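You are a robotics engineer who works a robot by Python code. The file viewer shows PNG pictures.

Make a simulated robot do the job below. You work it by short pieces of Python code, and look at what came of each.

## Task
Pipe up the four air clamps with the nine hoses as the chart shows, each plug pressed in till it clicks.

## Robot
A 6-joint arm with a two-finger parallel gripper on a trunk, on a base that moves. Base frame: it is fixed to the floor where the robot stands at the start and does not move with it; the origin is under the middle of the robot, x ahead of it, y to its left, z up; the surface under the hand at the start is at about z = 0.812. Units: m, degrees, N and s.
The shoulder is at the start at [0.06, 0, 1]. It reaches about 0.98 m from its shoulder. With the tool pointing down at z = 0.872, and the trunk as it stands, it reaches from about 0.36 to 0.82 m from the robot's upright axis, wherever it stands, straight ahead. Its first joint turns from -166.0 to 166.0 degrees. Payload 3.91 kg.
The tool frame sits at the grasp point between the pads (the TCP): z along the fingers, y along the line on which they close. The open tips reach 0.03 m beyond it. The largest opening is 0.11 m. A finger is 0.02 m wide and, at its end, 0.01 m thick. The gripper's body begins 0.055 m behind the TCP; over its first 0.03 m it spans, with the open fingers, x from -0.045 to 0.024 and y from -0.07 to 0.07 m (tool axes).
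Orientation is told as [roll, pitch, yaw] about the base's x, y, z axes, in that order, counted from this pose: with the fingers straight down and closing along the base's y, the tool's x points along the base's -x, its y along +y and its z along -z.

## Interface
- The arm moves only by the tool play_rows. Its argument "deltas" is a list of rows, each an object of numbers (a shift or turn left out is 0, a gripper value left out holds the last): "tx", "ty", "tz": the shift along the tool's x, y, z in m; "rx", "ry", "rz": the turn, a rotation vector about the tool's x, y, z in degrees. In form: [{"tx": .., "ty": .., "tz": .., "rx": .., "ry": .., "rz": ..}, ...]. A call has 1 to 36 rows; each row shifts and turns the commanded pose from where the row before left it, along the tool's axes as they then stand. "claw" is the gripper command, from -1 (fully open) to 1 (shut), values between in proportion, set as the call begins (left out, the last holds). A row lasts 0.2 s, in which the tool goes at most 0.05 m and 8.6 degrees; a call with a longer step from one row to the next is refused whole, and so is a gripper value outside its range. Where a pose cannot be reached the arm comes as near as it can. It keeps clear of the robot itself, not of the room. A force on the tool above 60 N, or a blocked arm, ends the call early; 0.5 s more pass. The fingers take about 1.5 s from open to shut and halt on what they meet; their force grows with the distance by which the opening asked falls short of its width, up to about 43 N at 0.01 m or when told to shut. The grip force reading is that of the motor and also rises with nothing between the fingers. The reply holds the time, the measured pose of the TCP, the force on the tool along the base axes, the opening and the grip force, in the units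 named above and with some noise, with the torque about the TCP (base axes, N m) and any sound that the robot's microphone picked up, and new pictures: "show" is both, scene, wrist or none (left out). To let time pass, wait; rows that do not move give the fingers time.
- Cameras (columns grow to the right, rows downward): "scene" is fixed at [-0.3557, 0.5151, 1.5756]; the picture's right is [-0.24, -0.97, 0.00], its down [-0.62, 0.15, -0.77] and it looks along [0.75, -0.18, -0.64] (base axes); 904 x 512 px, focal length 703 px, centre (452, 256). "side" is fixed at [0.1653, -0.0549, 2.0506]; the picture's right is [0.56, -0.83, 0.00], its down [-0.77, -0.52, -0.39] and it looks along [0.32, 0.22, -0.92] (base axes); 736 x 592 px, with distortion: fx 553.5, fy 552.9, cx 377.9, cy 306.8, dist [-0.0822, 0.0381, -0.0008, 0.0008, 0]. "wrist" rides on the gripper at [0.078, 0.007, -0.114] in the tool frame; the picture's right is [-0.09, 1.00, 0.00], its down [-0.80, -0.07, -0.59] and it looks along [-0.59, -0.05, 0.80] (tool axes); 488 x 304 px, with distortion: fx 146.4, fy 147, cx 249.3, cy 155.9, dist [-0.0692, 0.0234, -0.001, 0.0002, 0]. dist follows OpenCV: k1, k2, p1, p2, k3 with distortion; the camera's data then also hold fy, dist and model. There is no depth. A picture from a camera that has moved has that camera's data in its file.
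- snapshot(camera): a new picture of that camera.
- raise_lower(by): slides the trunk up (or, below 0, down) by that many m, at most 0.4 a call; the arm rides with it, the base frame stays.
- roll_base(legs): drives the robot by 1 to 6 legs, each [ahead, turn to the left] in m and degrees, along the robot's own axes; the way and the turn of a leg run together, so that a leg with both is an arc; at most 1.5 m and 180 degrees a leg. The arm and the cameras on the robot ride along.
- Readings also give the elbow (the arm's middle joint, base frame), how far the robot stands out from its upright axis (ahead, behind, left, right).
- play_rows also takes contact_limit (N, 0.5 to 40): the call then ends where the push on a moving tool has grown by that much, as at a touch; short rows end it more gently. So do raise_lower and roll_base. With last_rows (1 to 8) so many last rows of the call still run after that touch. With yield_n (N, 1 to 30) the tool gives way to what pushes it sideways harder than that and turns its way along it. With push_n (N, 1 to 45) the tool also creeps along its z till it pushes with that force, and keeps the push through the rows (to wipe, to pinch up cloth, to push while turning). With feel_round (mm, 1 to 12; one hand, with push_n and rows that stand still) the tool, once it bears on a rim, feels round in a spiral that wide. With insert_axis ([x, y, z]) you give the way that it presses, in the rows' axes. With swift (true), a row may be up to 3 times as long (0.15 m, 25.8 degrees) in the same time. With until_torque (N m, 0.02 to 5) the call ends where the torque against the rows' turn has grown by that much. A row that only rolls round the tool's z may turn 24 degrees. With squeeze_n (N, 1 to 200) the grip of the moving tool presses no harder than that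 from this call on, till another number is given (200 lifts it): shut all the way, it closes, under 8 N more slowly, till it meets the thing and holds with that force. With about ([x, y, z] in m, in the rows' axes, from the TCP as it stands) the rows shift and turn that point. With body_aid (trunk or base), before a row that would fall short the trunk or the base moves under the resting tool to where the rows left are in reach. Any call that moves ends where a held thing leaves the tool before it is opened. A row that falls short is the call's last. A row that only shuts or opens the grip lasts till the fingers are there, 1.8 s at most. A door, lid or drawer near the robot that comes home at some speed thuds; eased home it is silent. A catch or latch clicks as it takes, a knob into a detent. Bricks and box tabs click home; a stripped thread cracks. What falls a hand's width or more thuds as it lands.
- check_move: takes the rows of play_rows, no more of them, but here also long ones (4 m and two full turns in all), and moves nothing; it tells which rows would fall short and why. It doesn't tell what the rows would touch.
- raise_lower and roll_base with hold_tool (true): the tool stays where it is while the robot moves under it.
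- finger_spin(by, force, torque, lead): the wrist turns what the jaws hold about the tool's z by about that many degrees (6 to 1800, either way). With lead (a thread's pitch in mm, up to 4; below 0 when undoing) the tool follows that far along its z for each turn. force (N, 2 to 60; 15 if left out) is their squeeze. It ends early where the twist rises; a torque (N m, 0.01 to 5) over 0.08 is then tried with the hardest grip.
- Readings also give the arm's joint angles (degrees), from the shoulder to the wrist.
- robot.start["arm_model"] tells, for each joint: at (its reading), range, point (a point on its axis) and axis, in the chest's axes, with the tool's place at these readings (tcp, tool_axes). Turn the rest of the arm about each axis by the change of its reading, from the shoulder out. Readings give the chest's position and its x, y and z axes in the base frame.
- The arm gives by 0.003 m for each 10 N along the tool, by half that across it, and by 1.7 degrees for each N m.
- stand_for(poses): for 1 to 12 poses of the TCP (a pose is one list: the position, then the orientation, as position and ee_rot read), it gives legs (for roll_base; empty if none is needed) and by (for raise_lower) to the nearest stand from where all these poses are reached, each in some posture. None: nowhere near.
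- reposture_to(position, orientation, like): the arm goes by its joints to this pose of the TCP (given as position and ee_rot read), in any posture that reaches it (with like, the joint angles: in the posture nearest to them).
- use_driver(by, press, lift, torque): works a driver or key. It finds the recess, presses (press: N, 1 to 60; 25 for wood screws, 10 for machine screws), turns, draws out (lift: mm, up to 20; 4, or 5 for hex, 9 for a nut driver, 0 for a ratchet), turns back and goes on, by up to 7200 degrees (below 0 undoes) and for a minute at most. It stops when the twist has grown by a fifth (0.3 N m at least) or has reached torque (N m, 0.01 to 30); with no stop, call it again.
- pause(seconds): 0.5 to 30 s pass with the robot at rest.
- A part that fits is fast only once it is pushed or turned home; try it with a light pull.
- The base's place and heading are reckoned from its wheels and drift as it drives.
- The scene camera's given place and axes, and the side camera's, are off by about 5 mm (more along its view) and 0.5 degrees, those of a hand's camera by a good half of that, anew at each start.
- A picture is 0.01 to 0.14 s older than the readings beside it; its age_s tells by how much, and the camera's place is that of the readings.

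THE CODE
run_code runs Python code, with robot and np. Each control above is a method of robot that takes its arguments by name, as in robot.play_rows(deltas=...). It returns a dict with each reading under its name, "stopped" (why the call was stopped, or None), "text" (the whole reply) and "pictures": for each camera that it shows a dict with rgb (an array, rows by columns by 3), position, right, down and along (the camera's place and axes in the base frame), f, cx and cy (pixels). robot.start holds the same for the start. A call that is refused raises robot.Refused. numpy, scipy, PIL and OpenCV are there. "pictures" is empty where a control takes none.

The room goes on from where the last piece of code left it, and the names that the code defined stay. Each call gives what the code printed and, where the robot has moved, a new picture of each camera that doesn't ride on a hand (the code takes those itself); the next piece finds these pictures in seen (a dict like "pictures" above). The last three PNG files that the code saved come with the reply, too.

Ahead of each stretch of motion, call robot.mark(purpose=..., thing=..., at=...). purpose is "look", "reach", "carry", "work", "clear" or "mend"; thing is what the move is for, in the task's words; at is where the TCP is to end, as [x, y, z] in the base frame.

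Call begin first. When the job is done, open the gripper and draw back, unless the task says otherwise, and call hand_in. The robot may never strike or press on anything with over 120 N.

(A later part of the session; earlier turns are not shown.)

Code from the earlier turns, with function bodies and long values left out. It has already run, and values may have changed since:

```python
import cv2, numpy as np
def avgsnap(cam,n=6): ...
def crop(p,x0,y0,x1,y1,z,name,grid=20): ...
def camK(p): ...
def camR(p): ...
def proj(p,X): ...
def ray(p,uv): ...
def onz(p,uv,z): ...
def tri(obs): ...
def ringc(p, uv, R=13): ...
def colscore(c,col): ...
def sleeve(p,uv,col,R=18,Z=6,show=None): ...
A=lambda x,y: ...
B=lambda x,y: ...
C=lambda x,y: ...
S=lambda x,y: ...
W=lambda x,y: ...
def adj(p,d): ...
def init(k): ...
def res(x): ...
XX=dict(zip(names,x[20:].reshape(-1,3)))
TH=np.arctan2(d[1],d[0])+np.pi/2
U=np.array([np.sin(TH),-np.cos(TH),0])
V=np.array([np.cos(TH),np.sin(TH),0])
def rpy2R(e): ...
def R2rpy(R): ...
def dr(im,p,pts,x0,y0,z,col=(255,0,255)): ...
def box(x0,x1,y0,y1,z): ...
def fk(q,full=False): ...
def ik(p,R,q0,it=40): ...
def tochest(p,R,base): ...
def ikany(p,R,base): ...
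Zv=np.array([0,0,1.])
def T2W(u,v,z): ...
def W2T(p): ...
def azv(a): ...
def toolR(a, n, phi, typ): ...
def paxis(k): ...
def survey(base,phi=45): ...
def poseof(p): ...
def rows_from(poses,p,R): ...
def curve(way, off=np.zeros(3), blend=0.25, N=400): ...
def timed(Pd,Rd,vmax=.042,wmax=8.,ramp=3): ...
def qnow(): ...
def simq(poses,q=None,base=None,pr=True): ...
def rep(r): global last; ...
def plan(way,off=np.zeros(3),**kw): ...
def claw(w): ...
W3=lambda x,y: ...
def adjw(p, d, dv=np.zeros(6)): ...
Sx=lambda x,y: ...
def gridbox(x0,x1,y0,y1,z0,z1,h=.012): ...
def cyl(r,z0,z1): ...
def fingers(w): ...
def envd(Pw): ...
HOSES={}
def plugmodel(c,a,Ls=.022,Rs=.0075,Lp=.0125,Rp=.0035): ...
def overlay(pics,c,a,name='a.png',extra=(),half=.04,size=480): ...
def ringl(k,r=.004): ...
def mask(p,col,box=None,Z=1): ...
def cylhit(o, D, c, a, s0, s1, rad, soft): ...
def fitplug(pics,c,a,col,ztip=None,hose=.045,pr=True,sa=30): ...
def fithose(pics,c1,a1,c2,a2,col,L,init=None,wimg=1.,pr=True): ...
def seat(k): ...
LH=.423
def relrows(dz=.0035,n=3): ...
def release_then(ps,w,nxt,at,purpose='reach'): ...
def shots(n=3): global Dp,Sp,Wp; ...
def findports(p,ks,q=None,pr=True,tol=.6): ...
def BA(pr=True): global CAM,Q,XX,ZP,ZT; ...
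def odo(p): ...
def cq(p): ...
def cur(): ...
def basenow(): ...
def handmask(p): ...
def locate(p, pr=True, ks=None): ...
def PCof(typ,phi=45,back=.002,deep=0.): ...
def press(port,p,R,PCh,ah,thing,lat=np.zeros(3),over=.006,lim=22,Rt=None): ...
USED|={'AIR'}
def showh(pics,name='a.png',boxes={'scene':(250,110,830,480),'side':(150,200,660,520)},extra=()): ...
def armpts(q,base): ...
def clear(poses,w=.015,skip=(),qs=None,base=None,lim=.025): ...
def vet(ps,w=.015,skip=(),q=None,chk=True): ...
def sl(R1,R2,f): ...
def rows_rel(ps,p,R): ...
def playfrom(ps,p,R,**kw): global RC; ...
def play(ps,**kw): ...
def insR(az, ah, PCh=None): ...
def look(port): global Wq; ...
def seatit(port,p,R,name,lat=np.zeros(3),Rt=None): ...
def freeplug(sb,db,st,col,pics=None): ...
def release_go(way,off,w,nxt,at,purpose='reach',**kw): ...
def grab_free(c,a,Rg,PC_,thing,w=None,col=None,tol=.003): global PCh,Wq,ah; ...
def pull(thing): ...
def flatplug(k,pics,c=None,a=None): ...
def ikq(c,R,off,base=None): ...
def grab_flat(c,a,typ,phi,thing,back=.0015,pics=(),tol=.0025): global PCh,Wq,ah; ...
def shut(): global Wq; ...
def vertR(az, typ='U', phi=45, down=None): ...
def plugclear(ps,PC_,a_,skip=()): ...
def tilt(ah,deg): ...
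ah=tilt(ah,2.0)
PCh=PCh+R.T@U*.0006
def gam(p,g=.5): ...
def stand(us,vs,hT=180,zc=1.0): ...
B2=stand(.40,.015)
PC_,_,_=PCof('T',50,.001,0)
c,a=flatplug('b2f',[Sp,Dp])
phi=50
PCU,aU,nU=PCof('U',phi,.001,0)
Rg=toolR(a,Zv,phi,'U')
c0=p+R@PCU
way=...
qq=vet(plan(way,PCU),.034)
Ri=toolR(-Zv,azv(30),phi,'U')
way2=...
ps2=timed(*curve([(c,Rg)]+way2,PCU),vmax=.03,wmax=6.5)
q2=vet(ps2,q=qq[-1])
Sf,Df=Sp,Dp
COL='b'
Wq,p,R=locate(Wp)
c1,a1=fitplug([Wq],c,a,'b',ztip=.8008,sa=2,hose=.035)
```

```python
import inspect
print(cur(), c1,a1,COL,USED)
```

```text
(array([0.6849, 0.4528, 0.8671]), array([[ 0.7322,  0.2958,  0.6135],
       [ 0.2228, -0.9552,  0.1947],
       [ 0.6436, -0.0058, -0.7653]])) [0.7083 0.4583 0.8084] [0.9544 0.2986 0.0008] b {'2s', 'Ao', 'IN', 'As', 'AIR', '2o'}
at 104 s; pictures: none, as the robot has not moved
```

```python
print(grab_flat(c1,a1,'U',50,'blue hose for clamp B, first plug',back=.001))
```

```text
stop: stopped in row 11: the force on the tool changed by as much as was asked; the commanded pose now lies on the row's line, as far along as the tool got | t 107.0 | tcp(T) [-0.1491  0.8139  0.8296] rpy [  -0.1   39.9 -163.1] | F [-0.7, 0.4, 0.4] | w 0.0317 0.5 | q [ -39.3   55.    75.4  -50.7   18.3 -113.3] zc 0.9994
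   ["joints allow a turn about the tool's z of: [280.0, -60.0]", "stopped in row 11: the force on the tool changed by as much as was asked; the commanded pose now lies on the row's line, as far along as the tool got"]
no rings
tip z 0.8065934690678829
plug [-0.1489  0.8296  0.8085] az 84.7 down 0.5 lowest 0.8009 cost 4.9
plug off: along -2.7 out 1.7 side -1.4
None
at 107 s; pictures: scene, side, a.png
```

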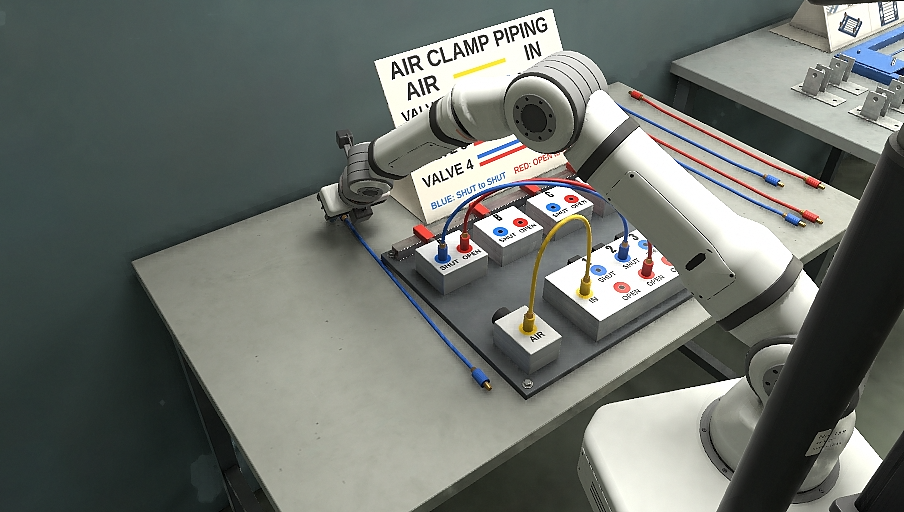

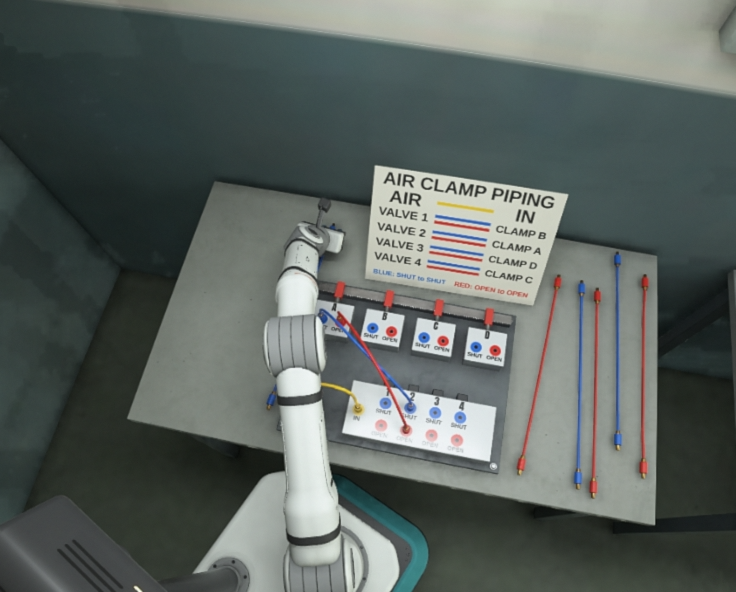

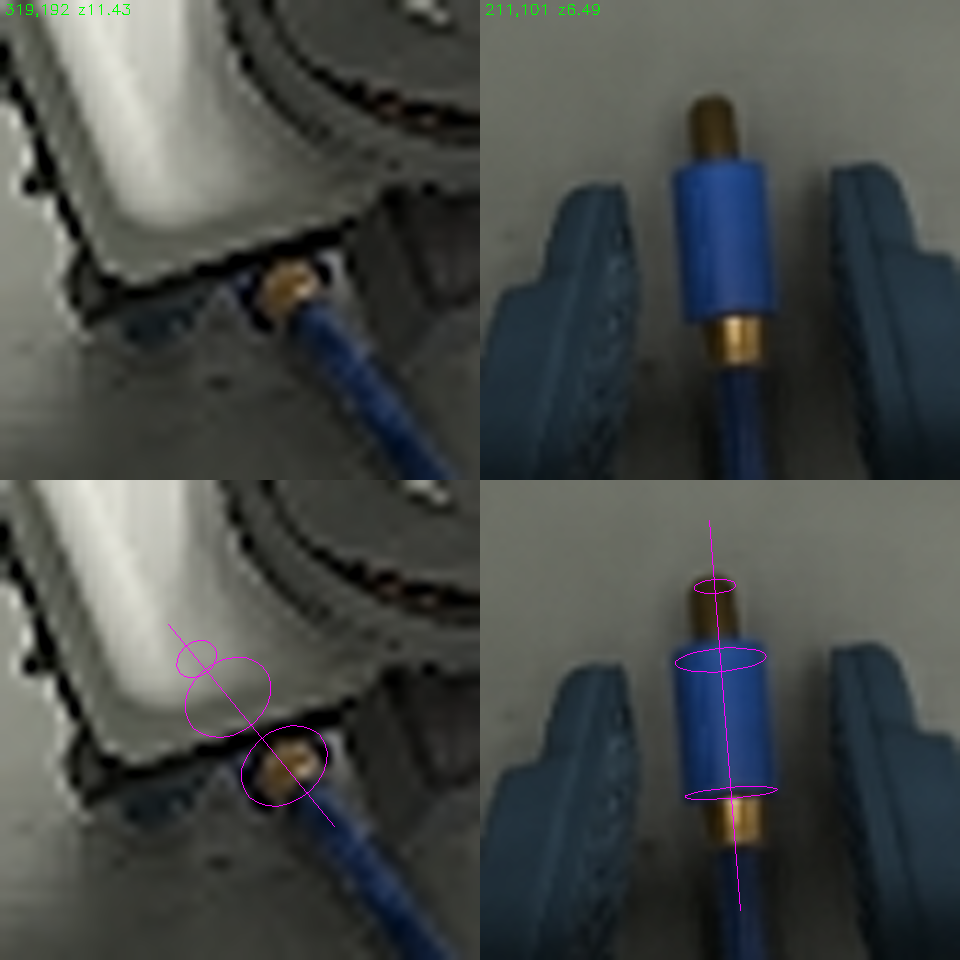

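```python
p,R=cur(); d=-.0025*(a1*[1,1,0])+.0012*np.cross(Zv,a1)*0
print(seat('Bs')[2]-.8568)
robot.mark(purpose='reach',thing='blue hose for clamp B, first plug',at=[float(x) for x in p+d])
play([(p+d,R)])
PCh=PCh-R.T@d; PCh[1]=0
shut(); print(PCh,ah)
```

```text
0.011466006364702297
stop: None | t 107.5 | tcp(T) [-0.1489  0.811   0.8308] rpy [   0.    39.9 -163. ] | F [-0.4, -0.1, 0.0] | w 0.0317 0.1 | q [ -39.4   54.7   75.9  -51.4   18.2 -112.6] zc 0.9994
   ["joints allow a turn about the tool's z of: [280.0, -60.0]"]
stop: None | t 108.2 | tcp(T) [-0.149   0.8113  0.8304] rpy [   0.    39.8 -163. ] | F [-0.4, 0.4, 0.1] | w 0.0146 43.1 | q [ -39.4   54.8   75.9  -51.3   18.2 -112.6] zc 0.9994
   ['mean force: [-0.05, 0.18, 0.06]', "joints allow a turn about the tool's z of: [280.0, -60.0]"]
[0.0002 0.     0.028 ] [0.7673 0.     0.6413]
at 108 s; pictures: scene, side, b.png
```

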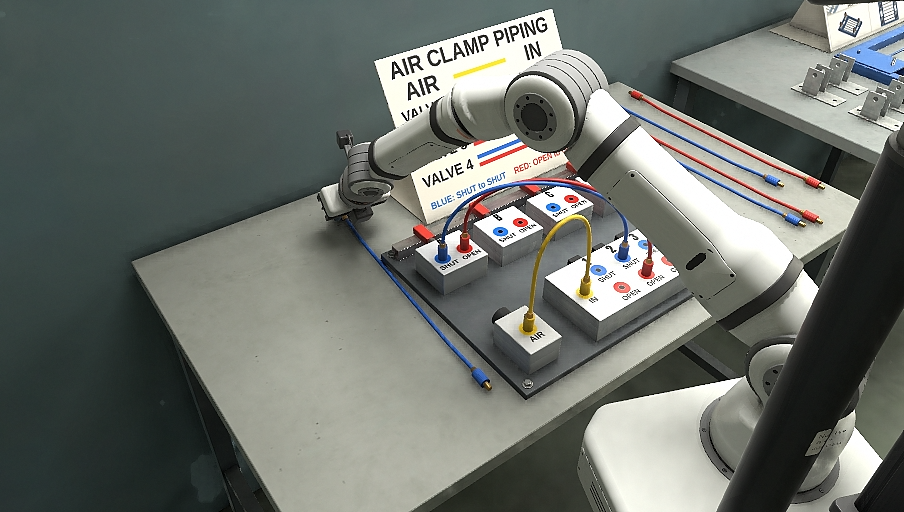

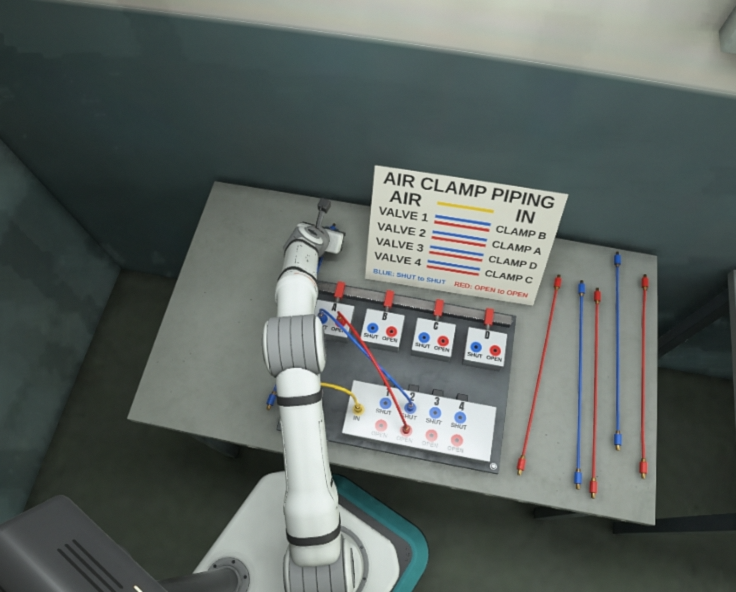

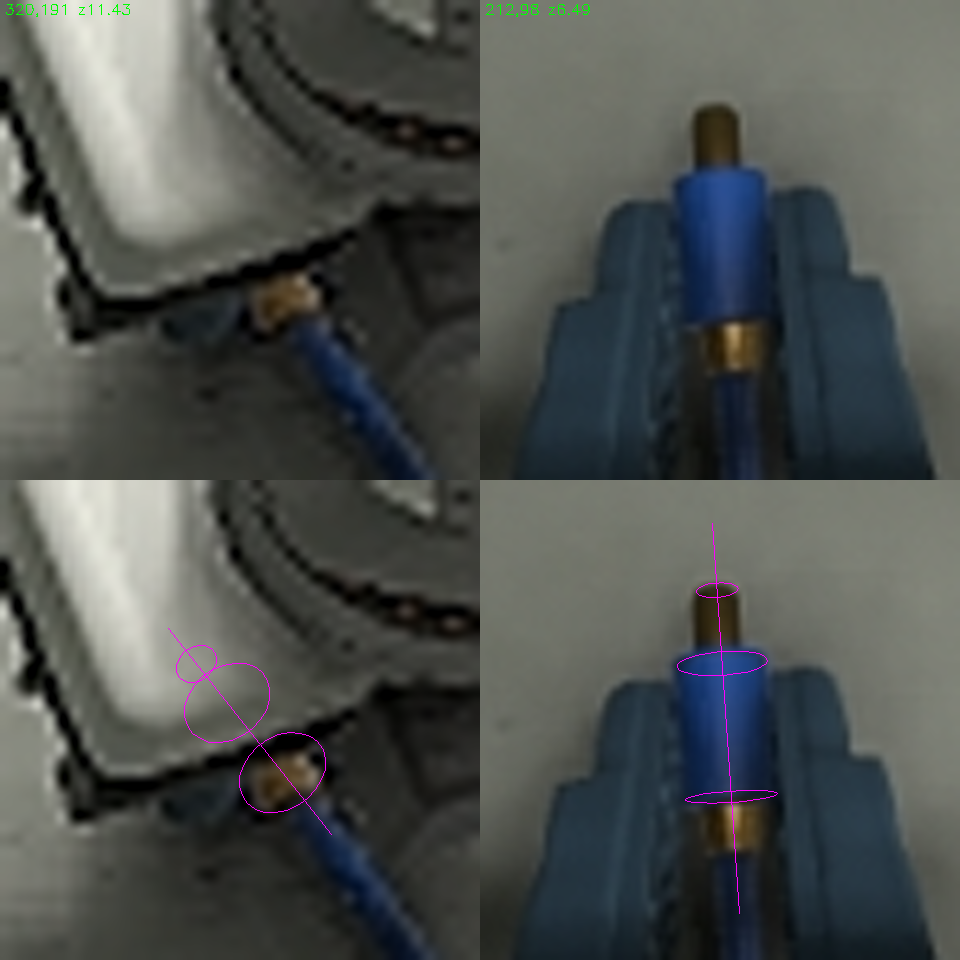

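```python
p,R=cur(); c0=p+R@PCh; Ri=insR(30,ah)
way=[(c0+.09*Zv-.04*V,sl(R,Ri,.12)),(T2W(-.125,.68,1.0),sl(R,Ri,.4)),(T2W(-.02,.605,1.0),sl(R,Ri,.8)),(seat('Bs')+.06*Zv,Ri),(seat('Bs')+.024*Zv,Ri)]
ps=plan(way,PCh,vmax=.03,wmax=6.5); print(len(ps)); qs=vet(ps); plugclear(ps,PCh,ah,())
```

```text
22
n 22 q end [  -9.   46.   84.   34.   89. -146.] min [ -39.   32.   77.  -48.   19. -146.] max [  -9.   54.   84.   34.   92. -115.] step [ 3.  3.  2. 10.  6.  8.] margin 23 err 0.0
clear {'fing': (0.0062, 'table', 0)} hoses {}
every row is in reach
at 108 s; pictures: scene, side
```

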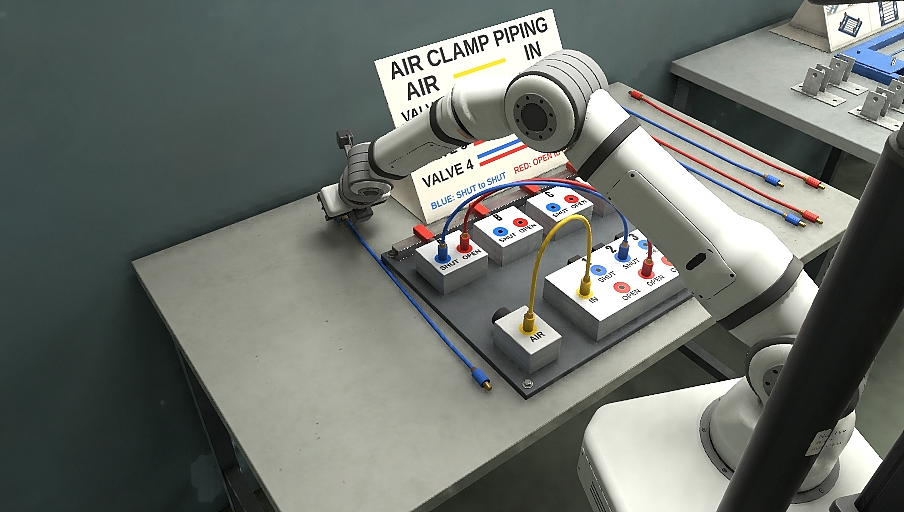

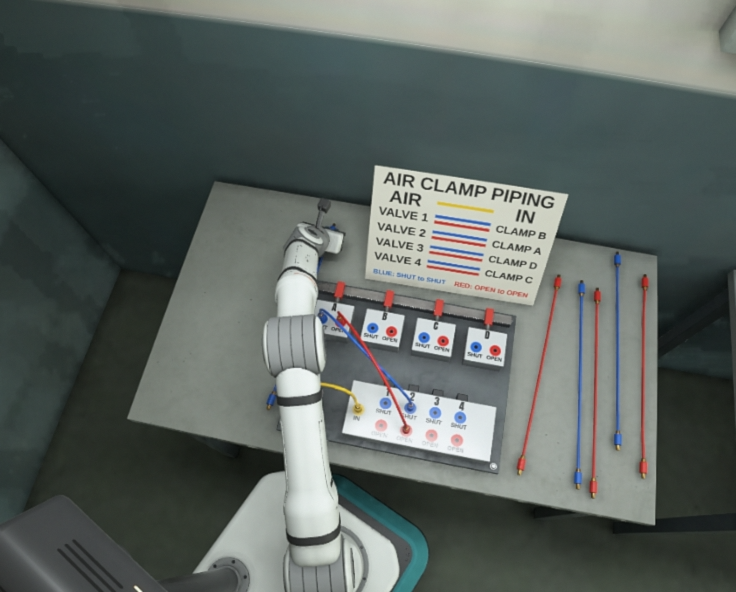

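```python
robot.mark(purpose='carry',thing='blue hose to clamp B SHUT',at=[float(x) for x in ps[-1][0]])
play(ps); p,R=look('Bs')
```

```text
stop: None | t 113.0 | tcp(T) [0.0318 0.5814 0.9101] rpy [ -0.2 -49.9 143.2] | F [0.0, 0.3, 0.2] | w 0.0146 43.4 | q [  -9.4   46.2   83.6   33.7   89.6 -146.4] zc 0.9995
   ["joints allow a turn about the tool's z of: [310.0, -20.0]"]
rings ['Bs', 'Bo', '1s', '1o'] d(T) mm [ 0.4  1.  -1.3] deg [-0.05  0.02  0.05] res 0.38
plug-seat [0.     0.0017 0.0226] axis [ 0.0029  0.0034 -1.    ]
at 115 s; pictures: scene, side, a.png, b.png
```

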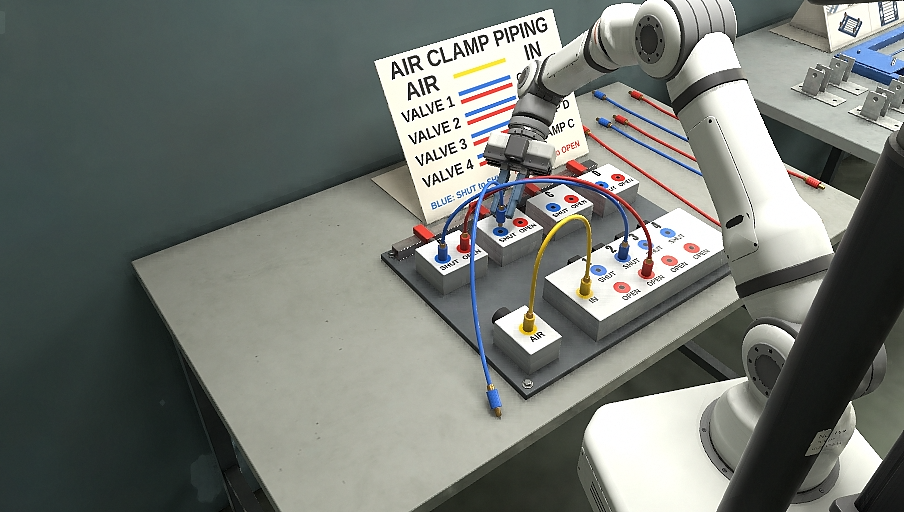

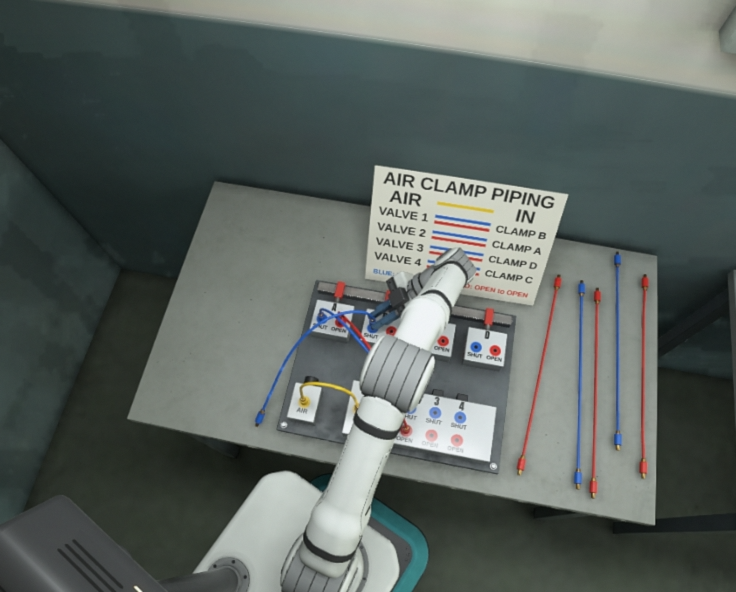

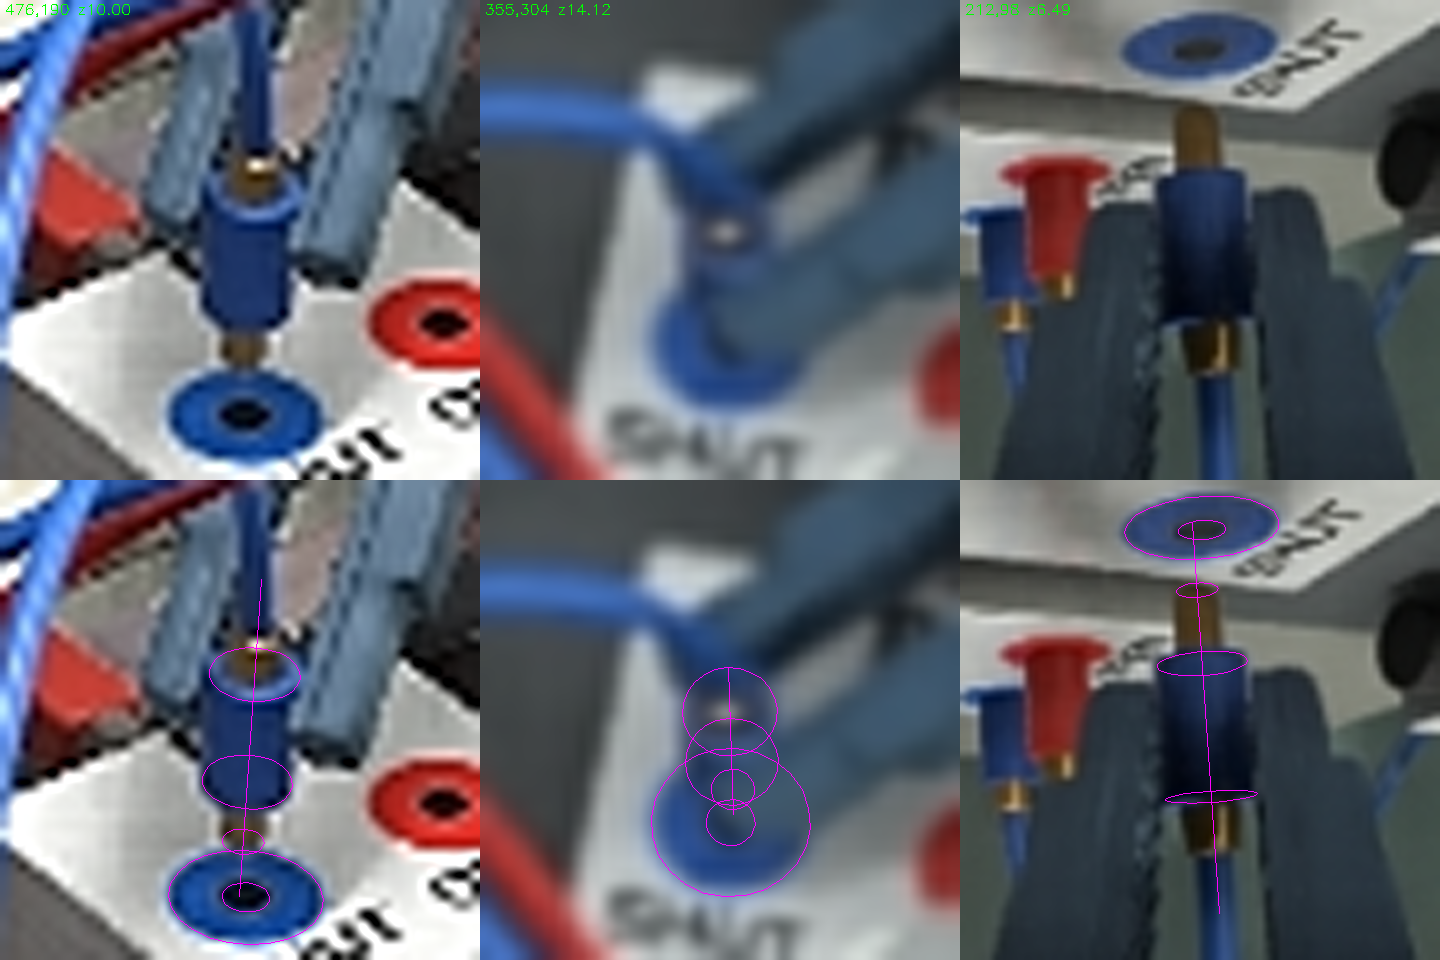

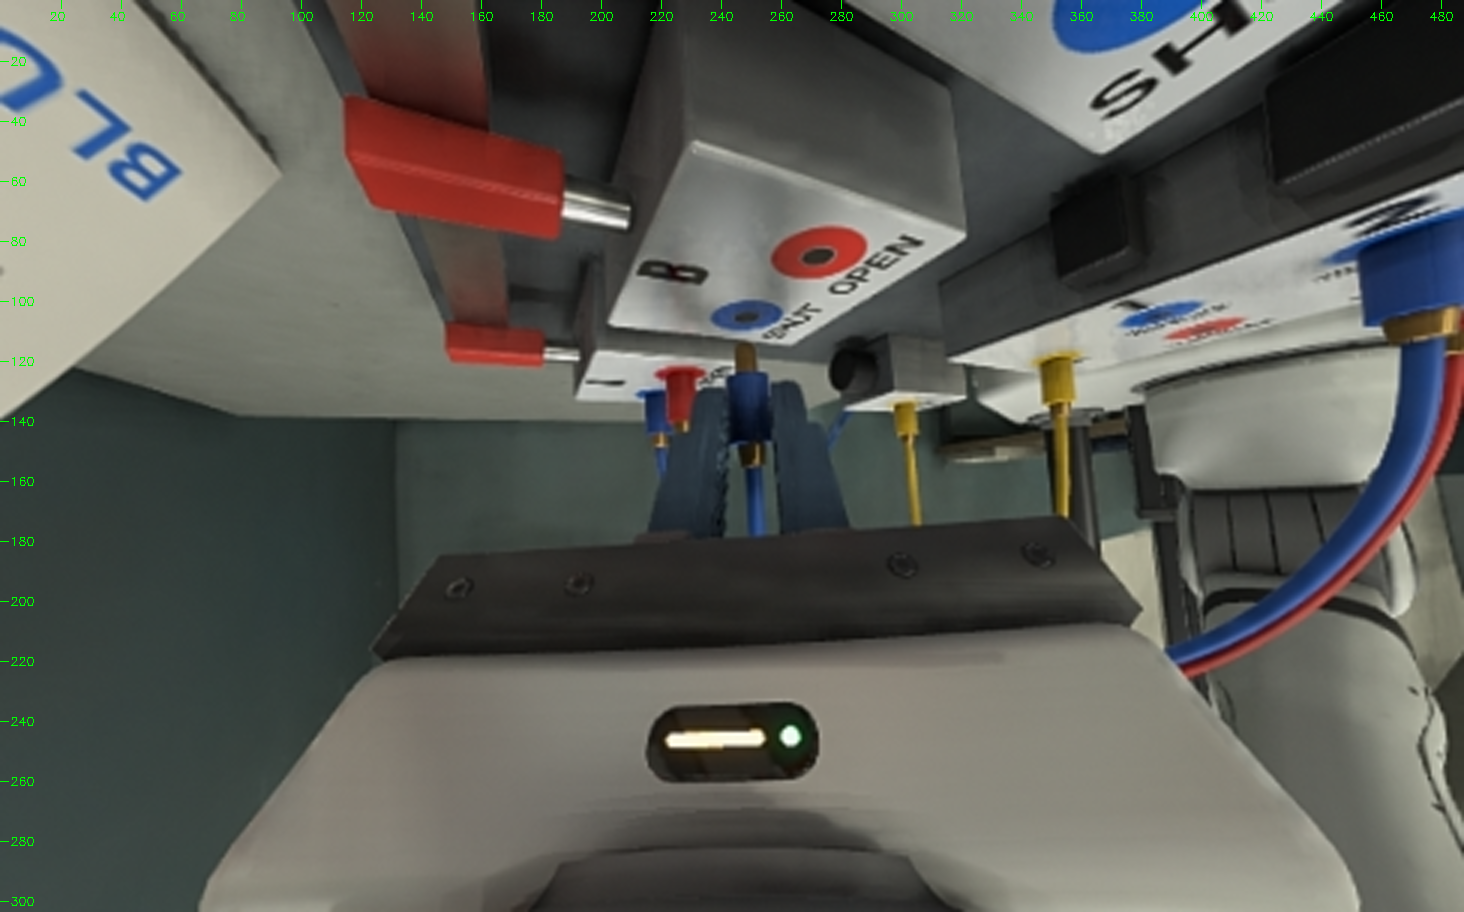

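```python
seatit('Bs',p,R,'blue plug into clamp B SHUT')
```

```text
stop: None | t 117.3 | tcp(T) [0.0312 0.5812 0.8862] rpy [ -0.7 -50.4 143.6] | F [2.1, 0.7, 13.9] | w 0.0146 43.0 | q [  -9.3   48.2   84.    34.    87.9 -148. ] zc 1.0005
   ["joints allow a turn about the tool's z of: [320.0, -20.0]", 'heard: snap']
still to go mm -1.3 torque [0.21, 0.17, -0.03]
stop: None | t 118.3 | tcp(T) [0.0323 0.5801 0.8871] rpy [ -0.2 -49.5 143.3] | F [2.3, -0.6, -8.7] | w 0.0146 42.5 | q [  -9.5   47.5   84.6   33.5   87.2 -147.6] zc 0.9998
   ['mean force: [1.34, -1.1, -8.46]', "joints allow a turn about the tool's z of: [320.0, -20.0]"]
rings ['Bo', '1s'] d(T) mm [0.7 2.4 0.6] deg [ 0.01 -0.03  0.08] res 0.05
SNAP [0.001  0.0018 0.0012]
at 119 s; pictures: scene, side, a.png
```

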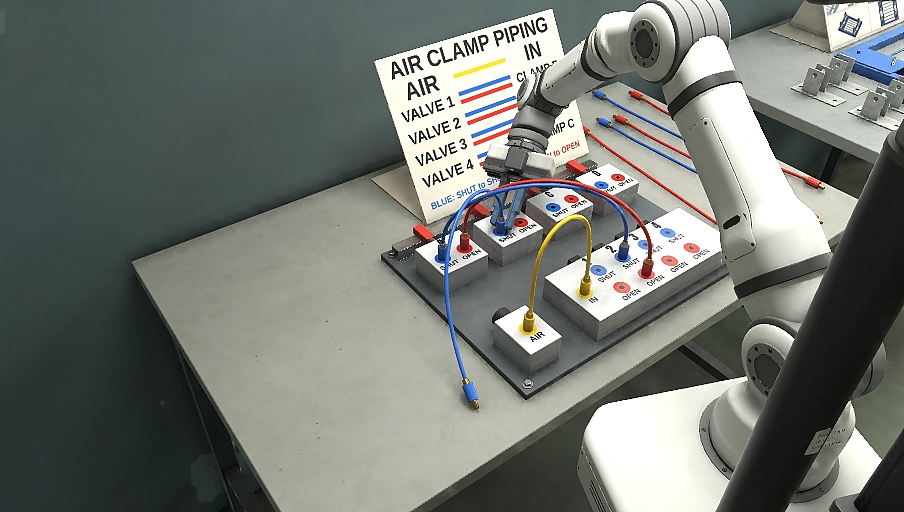

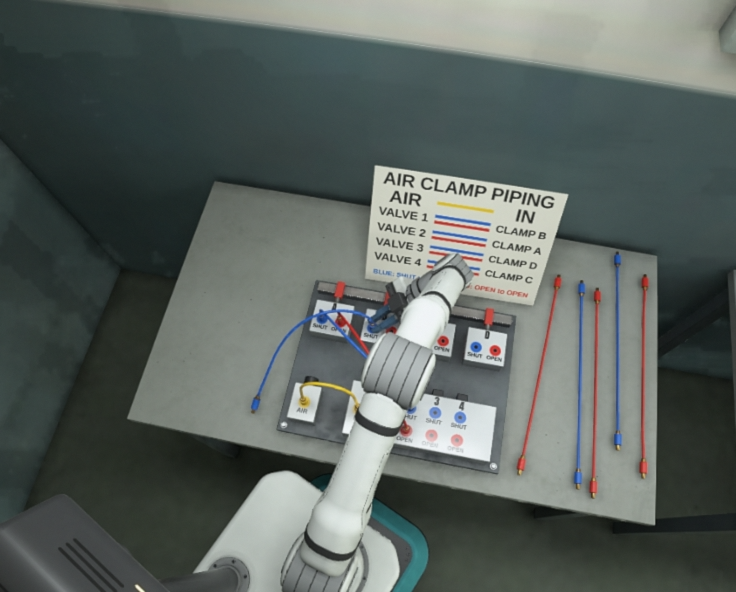

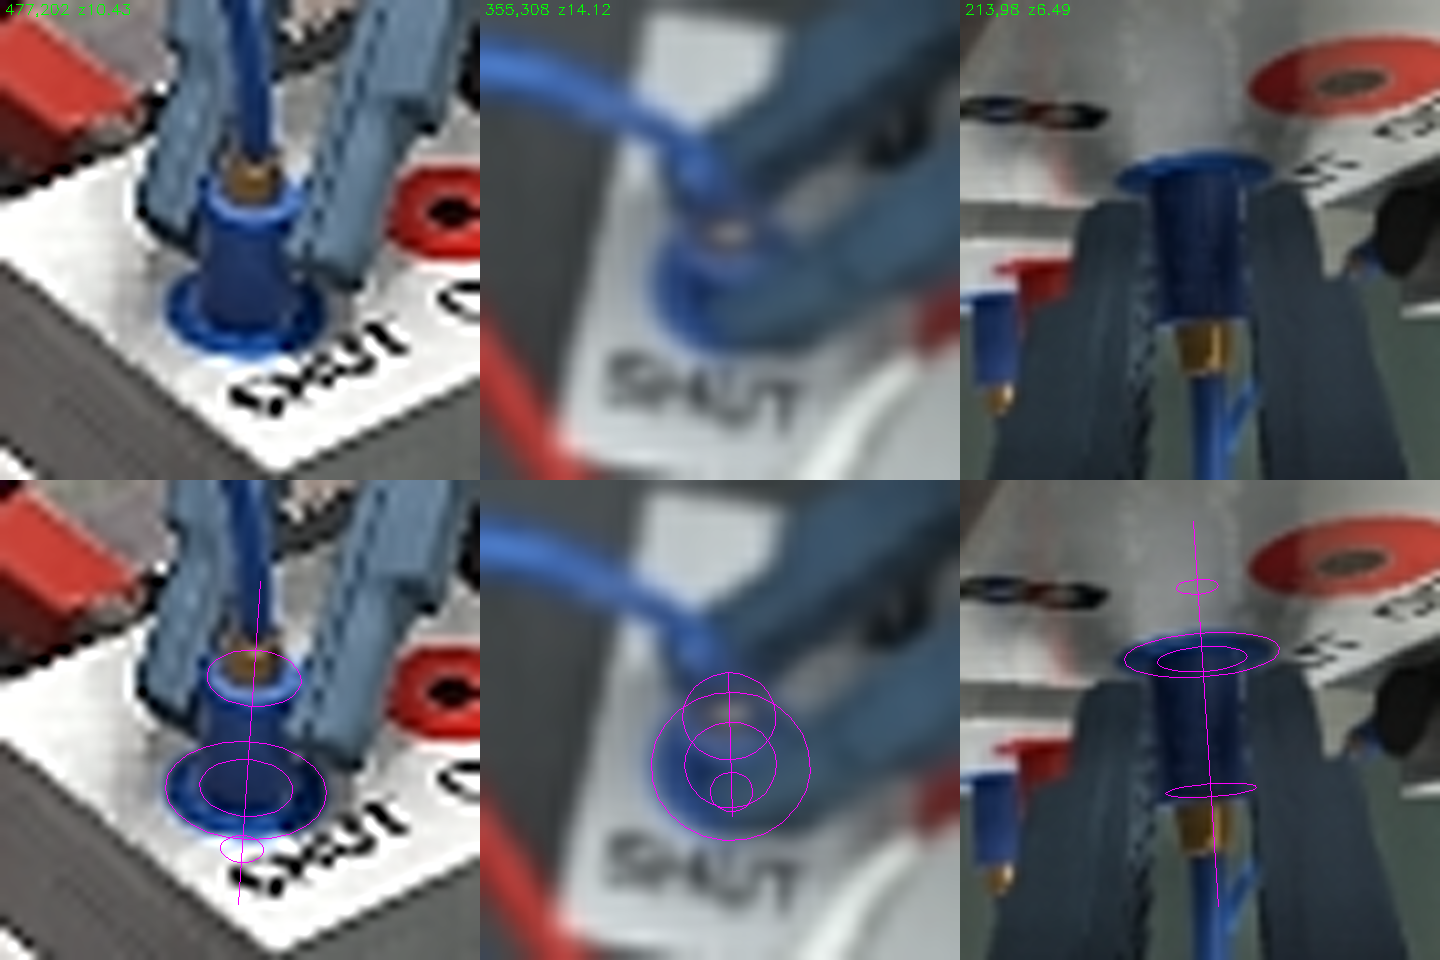

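```python
crop(Sp,420,160,600,420,5,'a.png'); crop(Dp,240,290,420,430,7,'b.png')
```

```text
at 119 s; pictures: a.png, b.png
```

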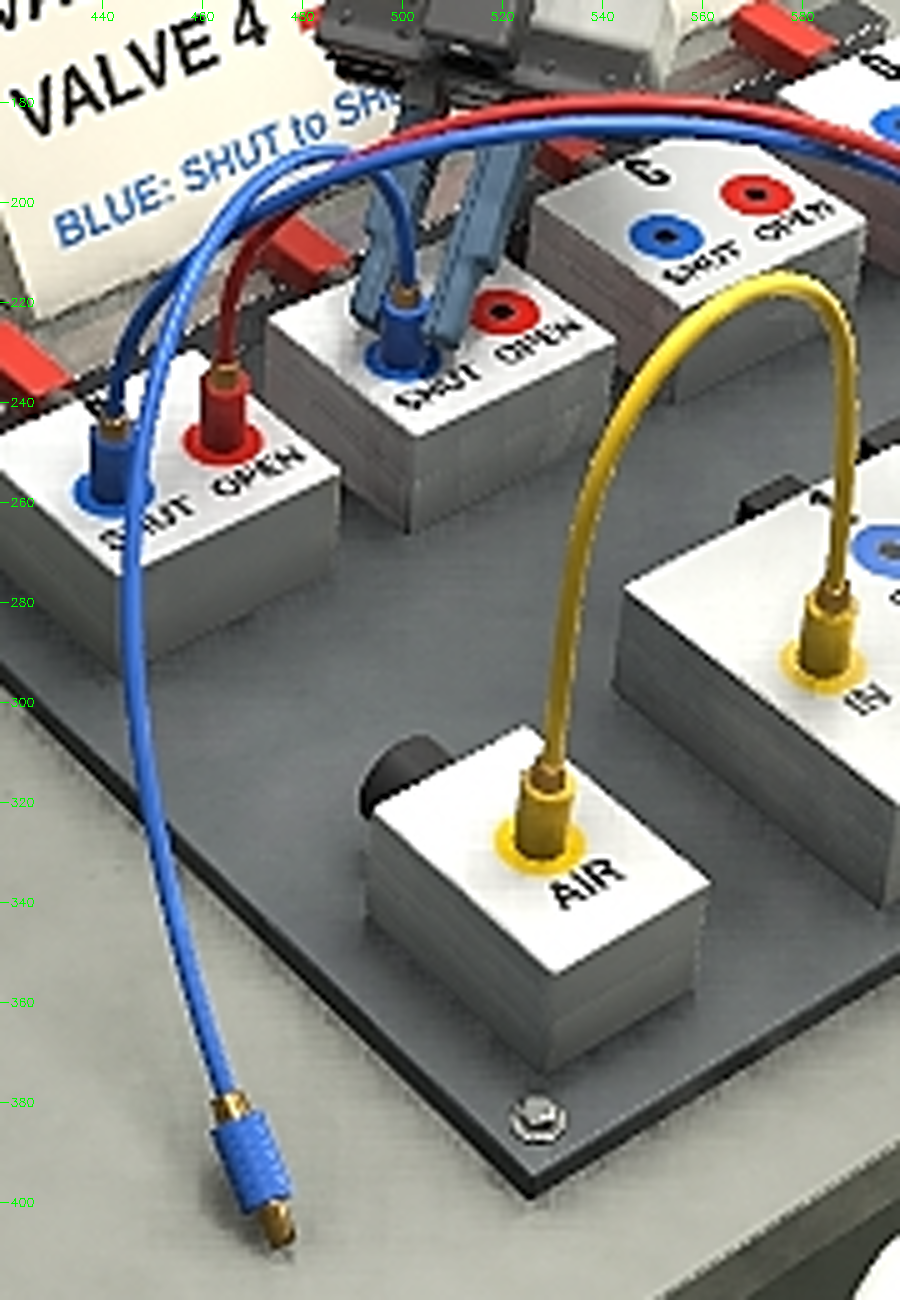

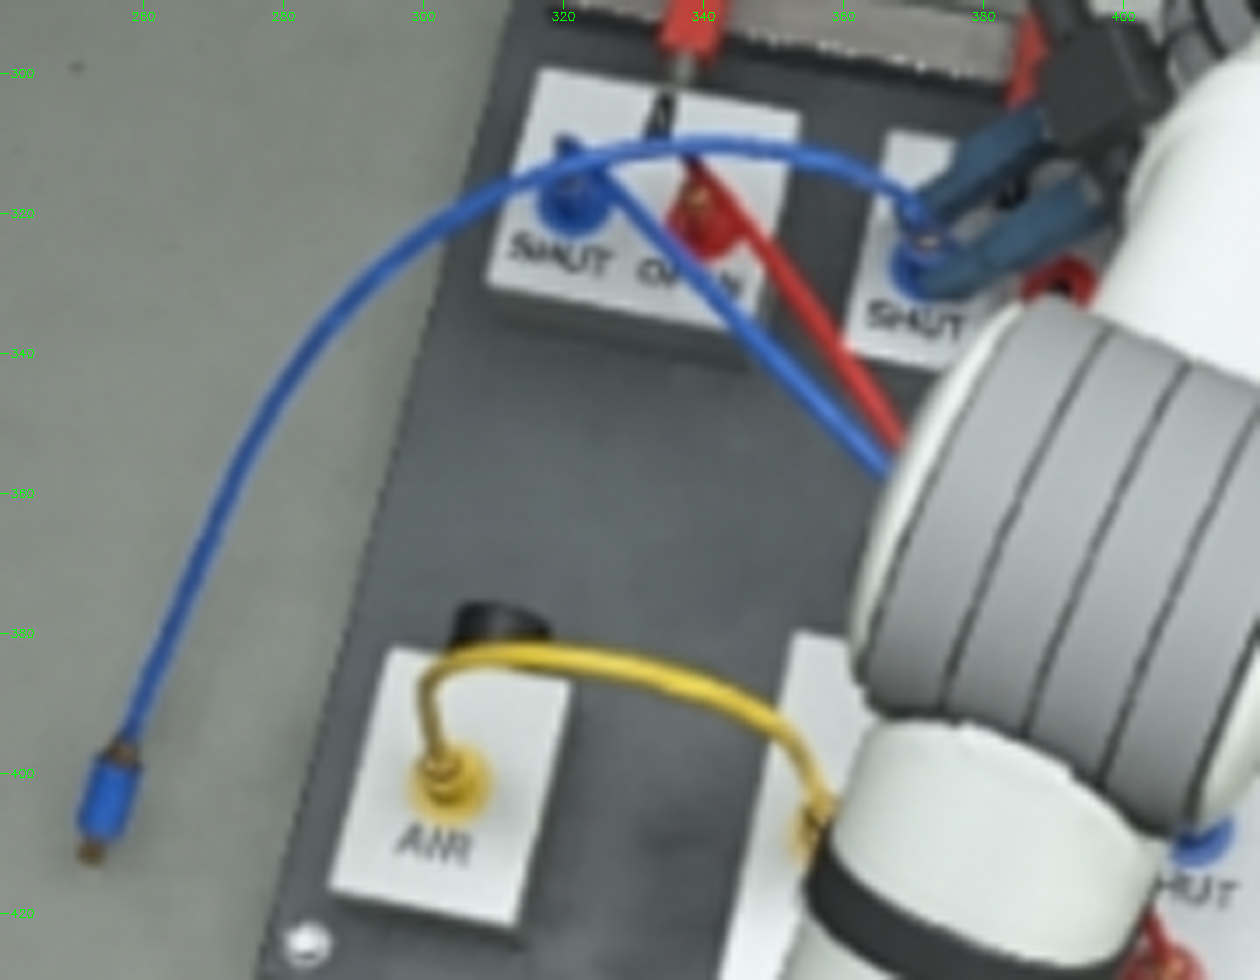

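```python
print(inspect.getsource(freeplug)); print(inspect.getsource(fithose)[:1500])
c2,a2=freeplug((467,384),(256.3,398.5),(475.5,407),'b')
HOSES['b2']=fithose([Sp,Dp],seat('Bs'),-Zv,c2,a2,'b',LH); showh([Sp,Dp],'b.png')
```

```text
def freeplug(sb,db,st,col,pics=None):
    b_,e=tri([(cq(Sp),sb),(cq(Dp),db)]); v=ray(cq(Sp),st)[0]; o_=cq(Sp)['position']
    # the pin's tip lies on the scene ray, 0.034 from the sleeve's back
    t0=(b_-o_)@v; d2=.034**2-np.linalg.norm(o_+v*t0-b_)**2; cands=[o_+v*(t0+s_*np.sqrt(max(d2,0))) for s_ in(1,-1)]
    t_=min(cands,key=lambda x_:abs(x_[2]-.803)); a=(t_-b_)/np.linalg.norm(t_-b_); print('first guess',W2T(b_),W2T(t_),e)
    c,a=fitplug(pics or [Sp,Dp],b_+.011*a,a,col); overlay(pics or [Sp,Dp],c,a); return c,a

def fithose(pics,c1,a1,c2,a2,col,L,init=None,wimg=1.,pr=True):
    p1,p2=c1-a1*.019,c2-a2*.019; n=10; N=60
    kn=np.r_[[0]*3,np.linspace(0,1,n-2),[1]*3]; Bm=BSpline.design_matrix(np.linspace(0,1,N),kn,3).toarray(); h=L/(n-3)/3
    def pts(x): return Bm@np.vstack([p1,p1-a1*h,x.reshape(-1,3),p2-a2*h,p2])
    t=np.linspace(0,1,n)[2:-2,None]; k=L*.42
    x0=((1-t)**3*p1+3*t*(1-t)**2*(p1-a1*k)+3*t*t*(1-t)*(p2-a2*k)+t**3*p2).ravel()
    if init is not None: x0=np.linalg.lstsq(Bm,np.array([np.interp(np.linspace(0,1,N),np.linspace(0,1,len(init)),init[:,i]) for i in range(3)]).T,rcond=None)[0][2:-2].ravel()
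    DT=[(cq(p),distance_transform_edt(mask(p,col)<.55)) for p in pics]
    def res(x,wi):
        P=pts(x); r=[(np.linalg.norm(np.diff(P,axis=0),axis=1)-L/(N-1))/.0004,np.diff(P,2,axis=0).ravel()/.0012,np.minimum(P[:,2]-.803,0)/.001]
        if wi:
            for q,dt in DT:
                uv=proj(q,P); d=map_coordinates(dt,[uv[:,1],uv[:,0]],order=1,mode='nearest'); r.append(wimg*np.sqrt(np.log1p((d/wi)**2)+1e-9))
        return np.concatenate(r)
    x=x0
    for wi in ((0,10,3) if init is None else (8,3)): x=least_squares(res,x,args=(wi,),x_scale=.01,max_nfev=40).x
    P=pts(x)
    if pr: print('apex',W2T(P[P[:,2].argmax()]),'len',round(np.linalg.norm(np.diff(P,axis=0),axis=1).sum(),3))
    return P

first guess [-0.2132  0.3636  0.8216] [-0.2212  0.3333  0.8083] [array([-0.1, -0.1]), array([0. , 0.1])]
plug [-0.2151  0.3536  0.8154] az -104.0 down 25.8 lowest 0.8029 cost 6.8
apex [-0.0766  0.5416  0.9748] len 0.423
at 119 s; pictures: a.png, b.png
```

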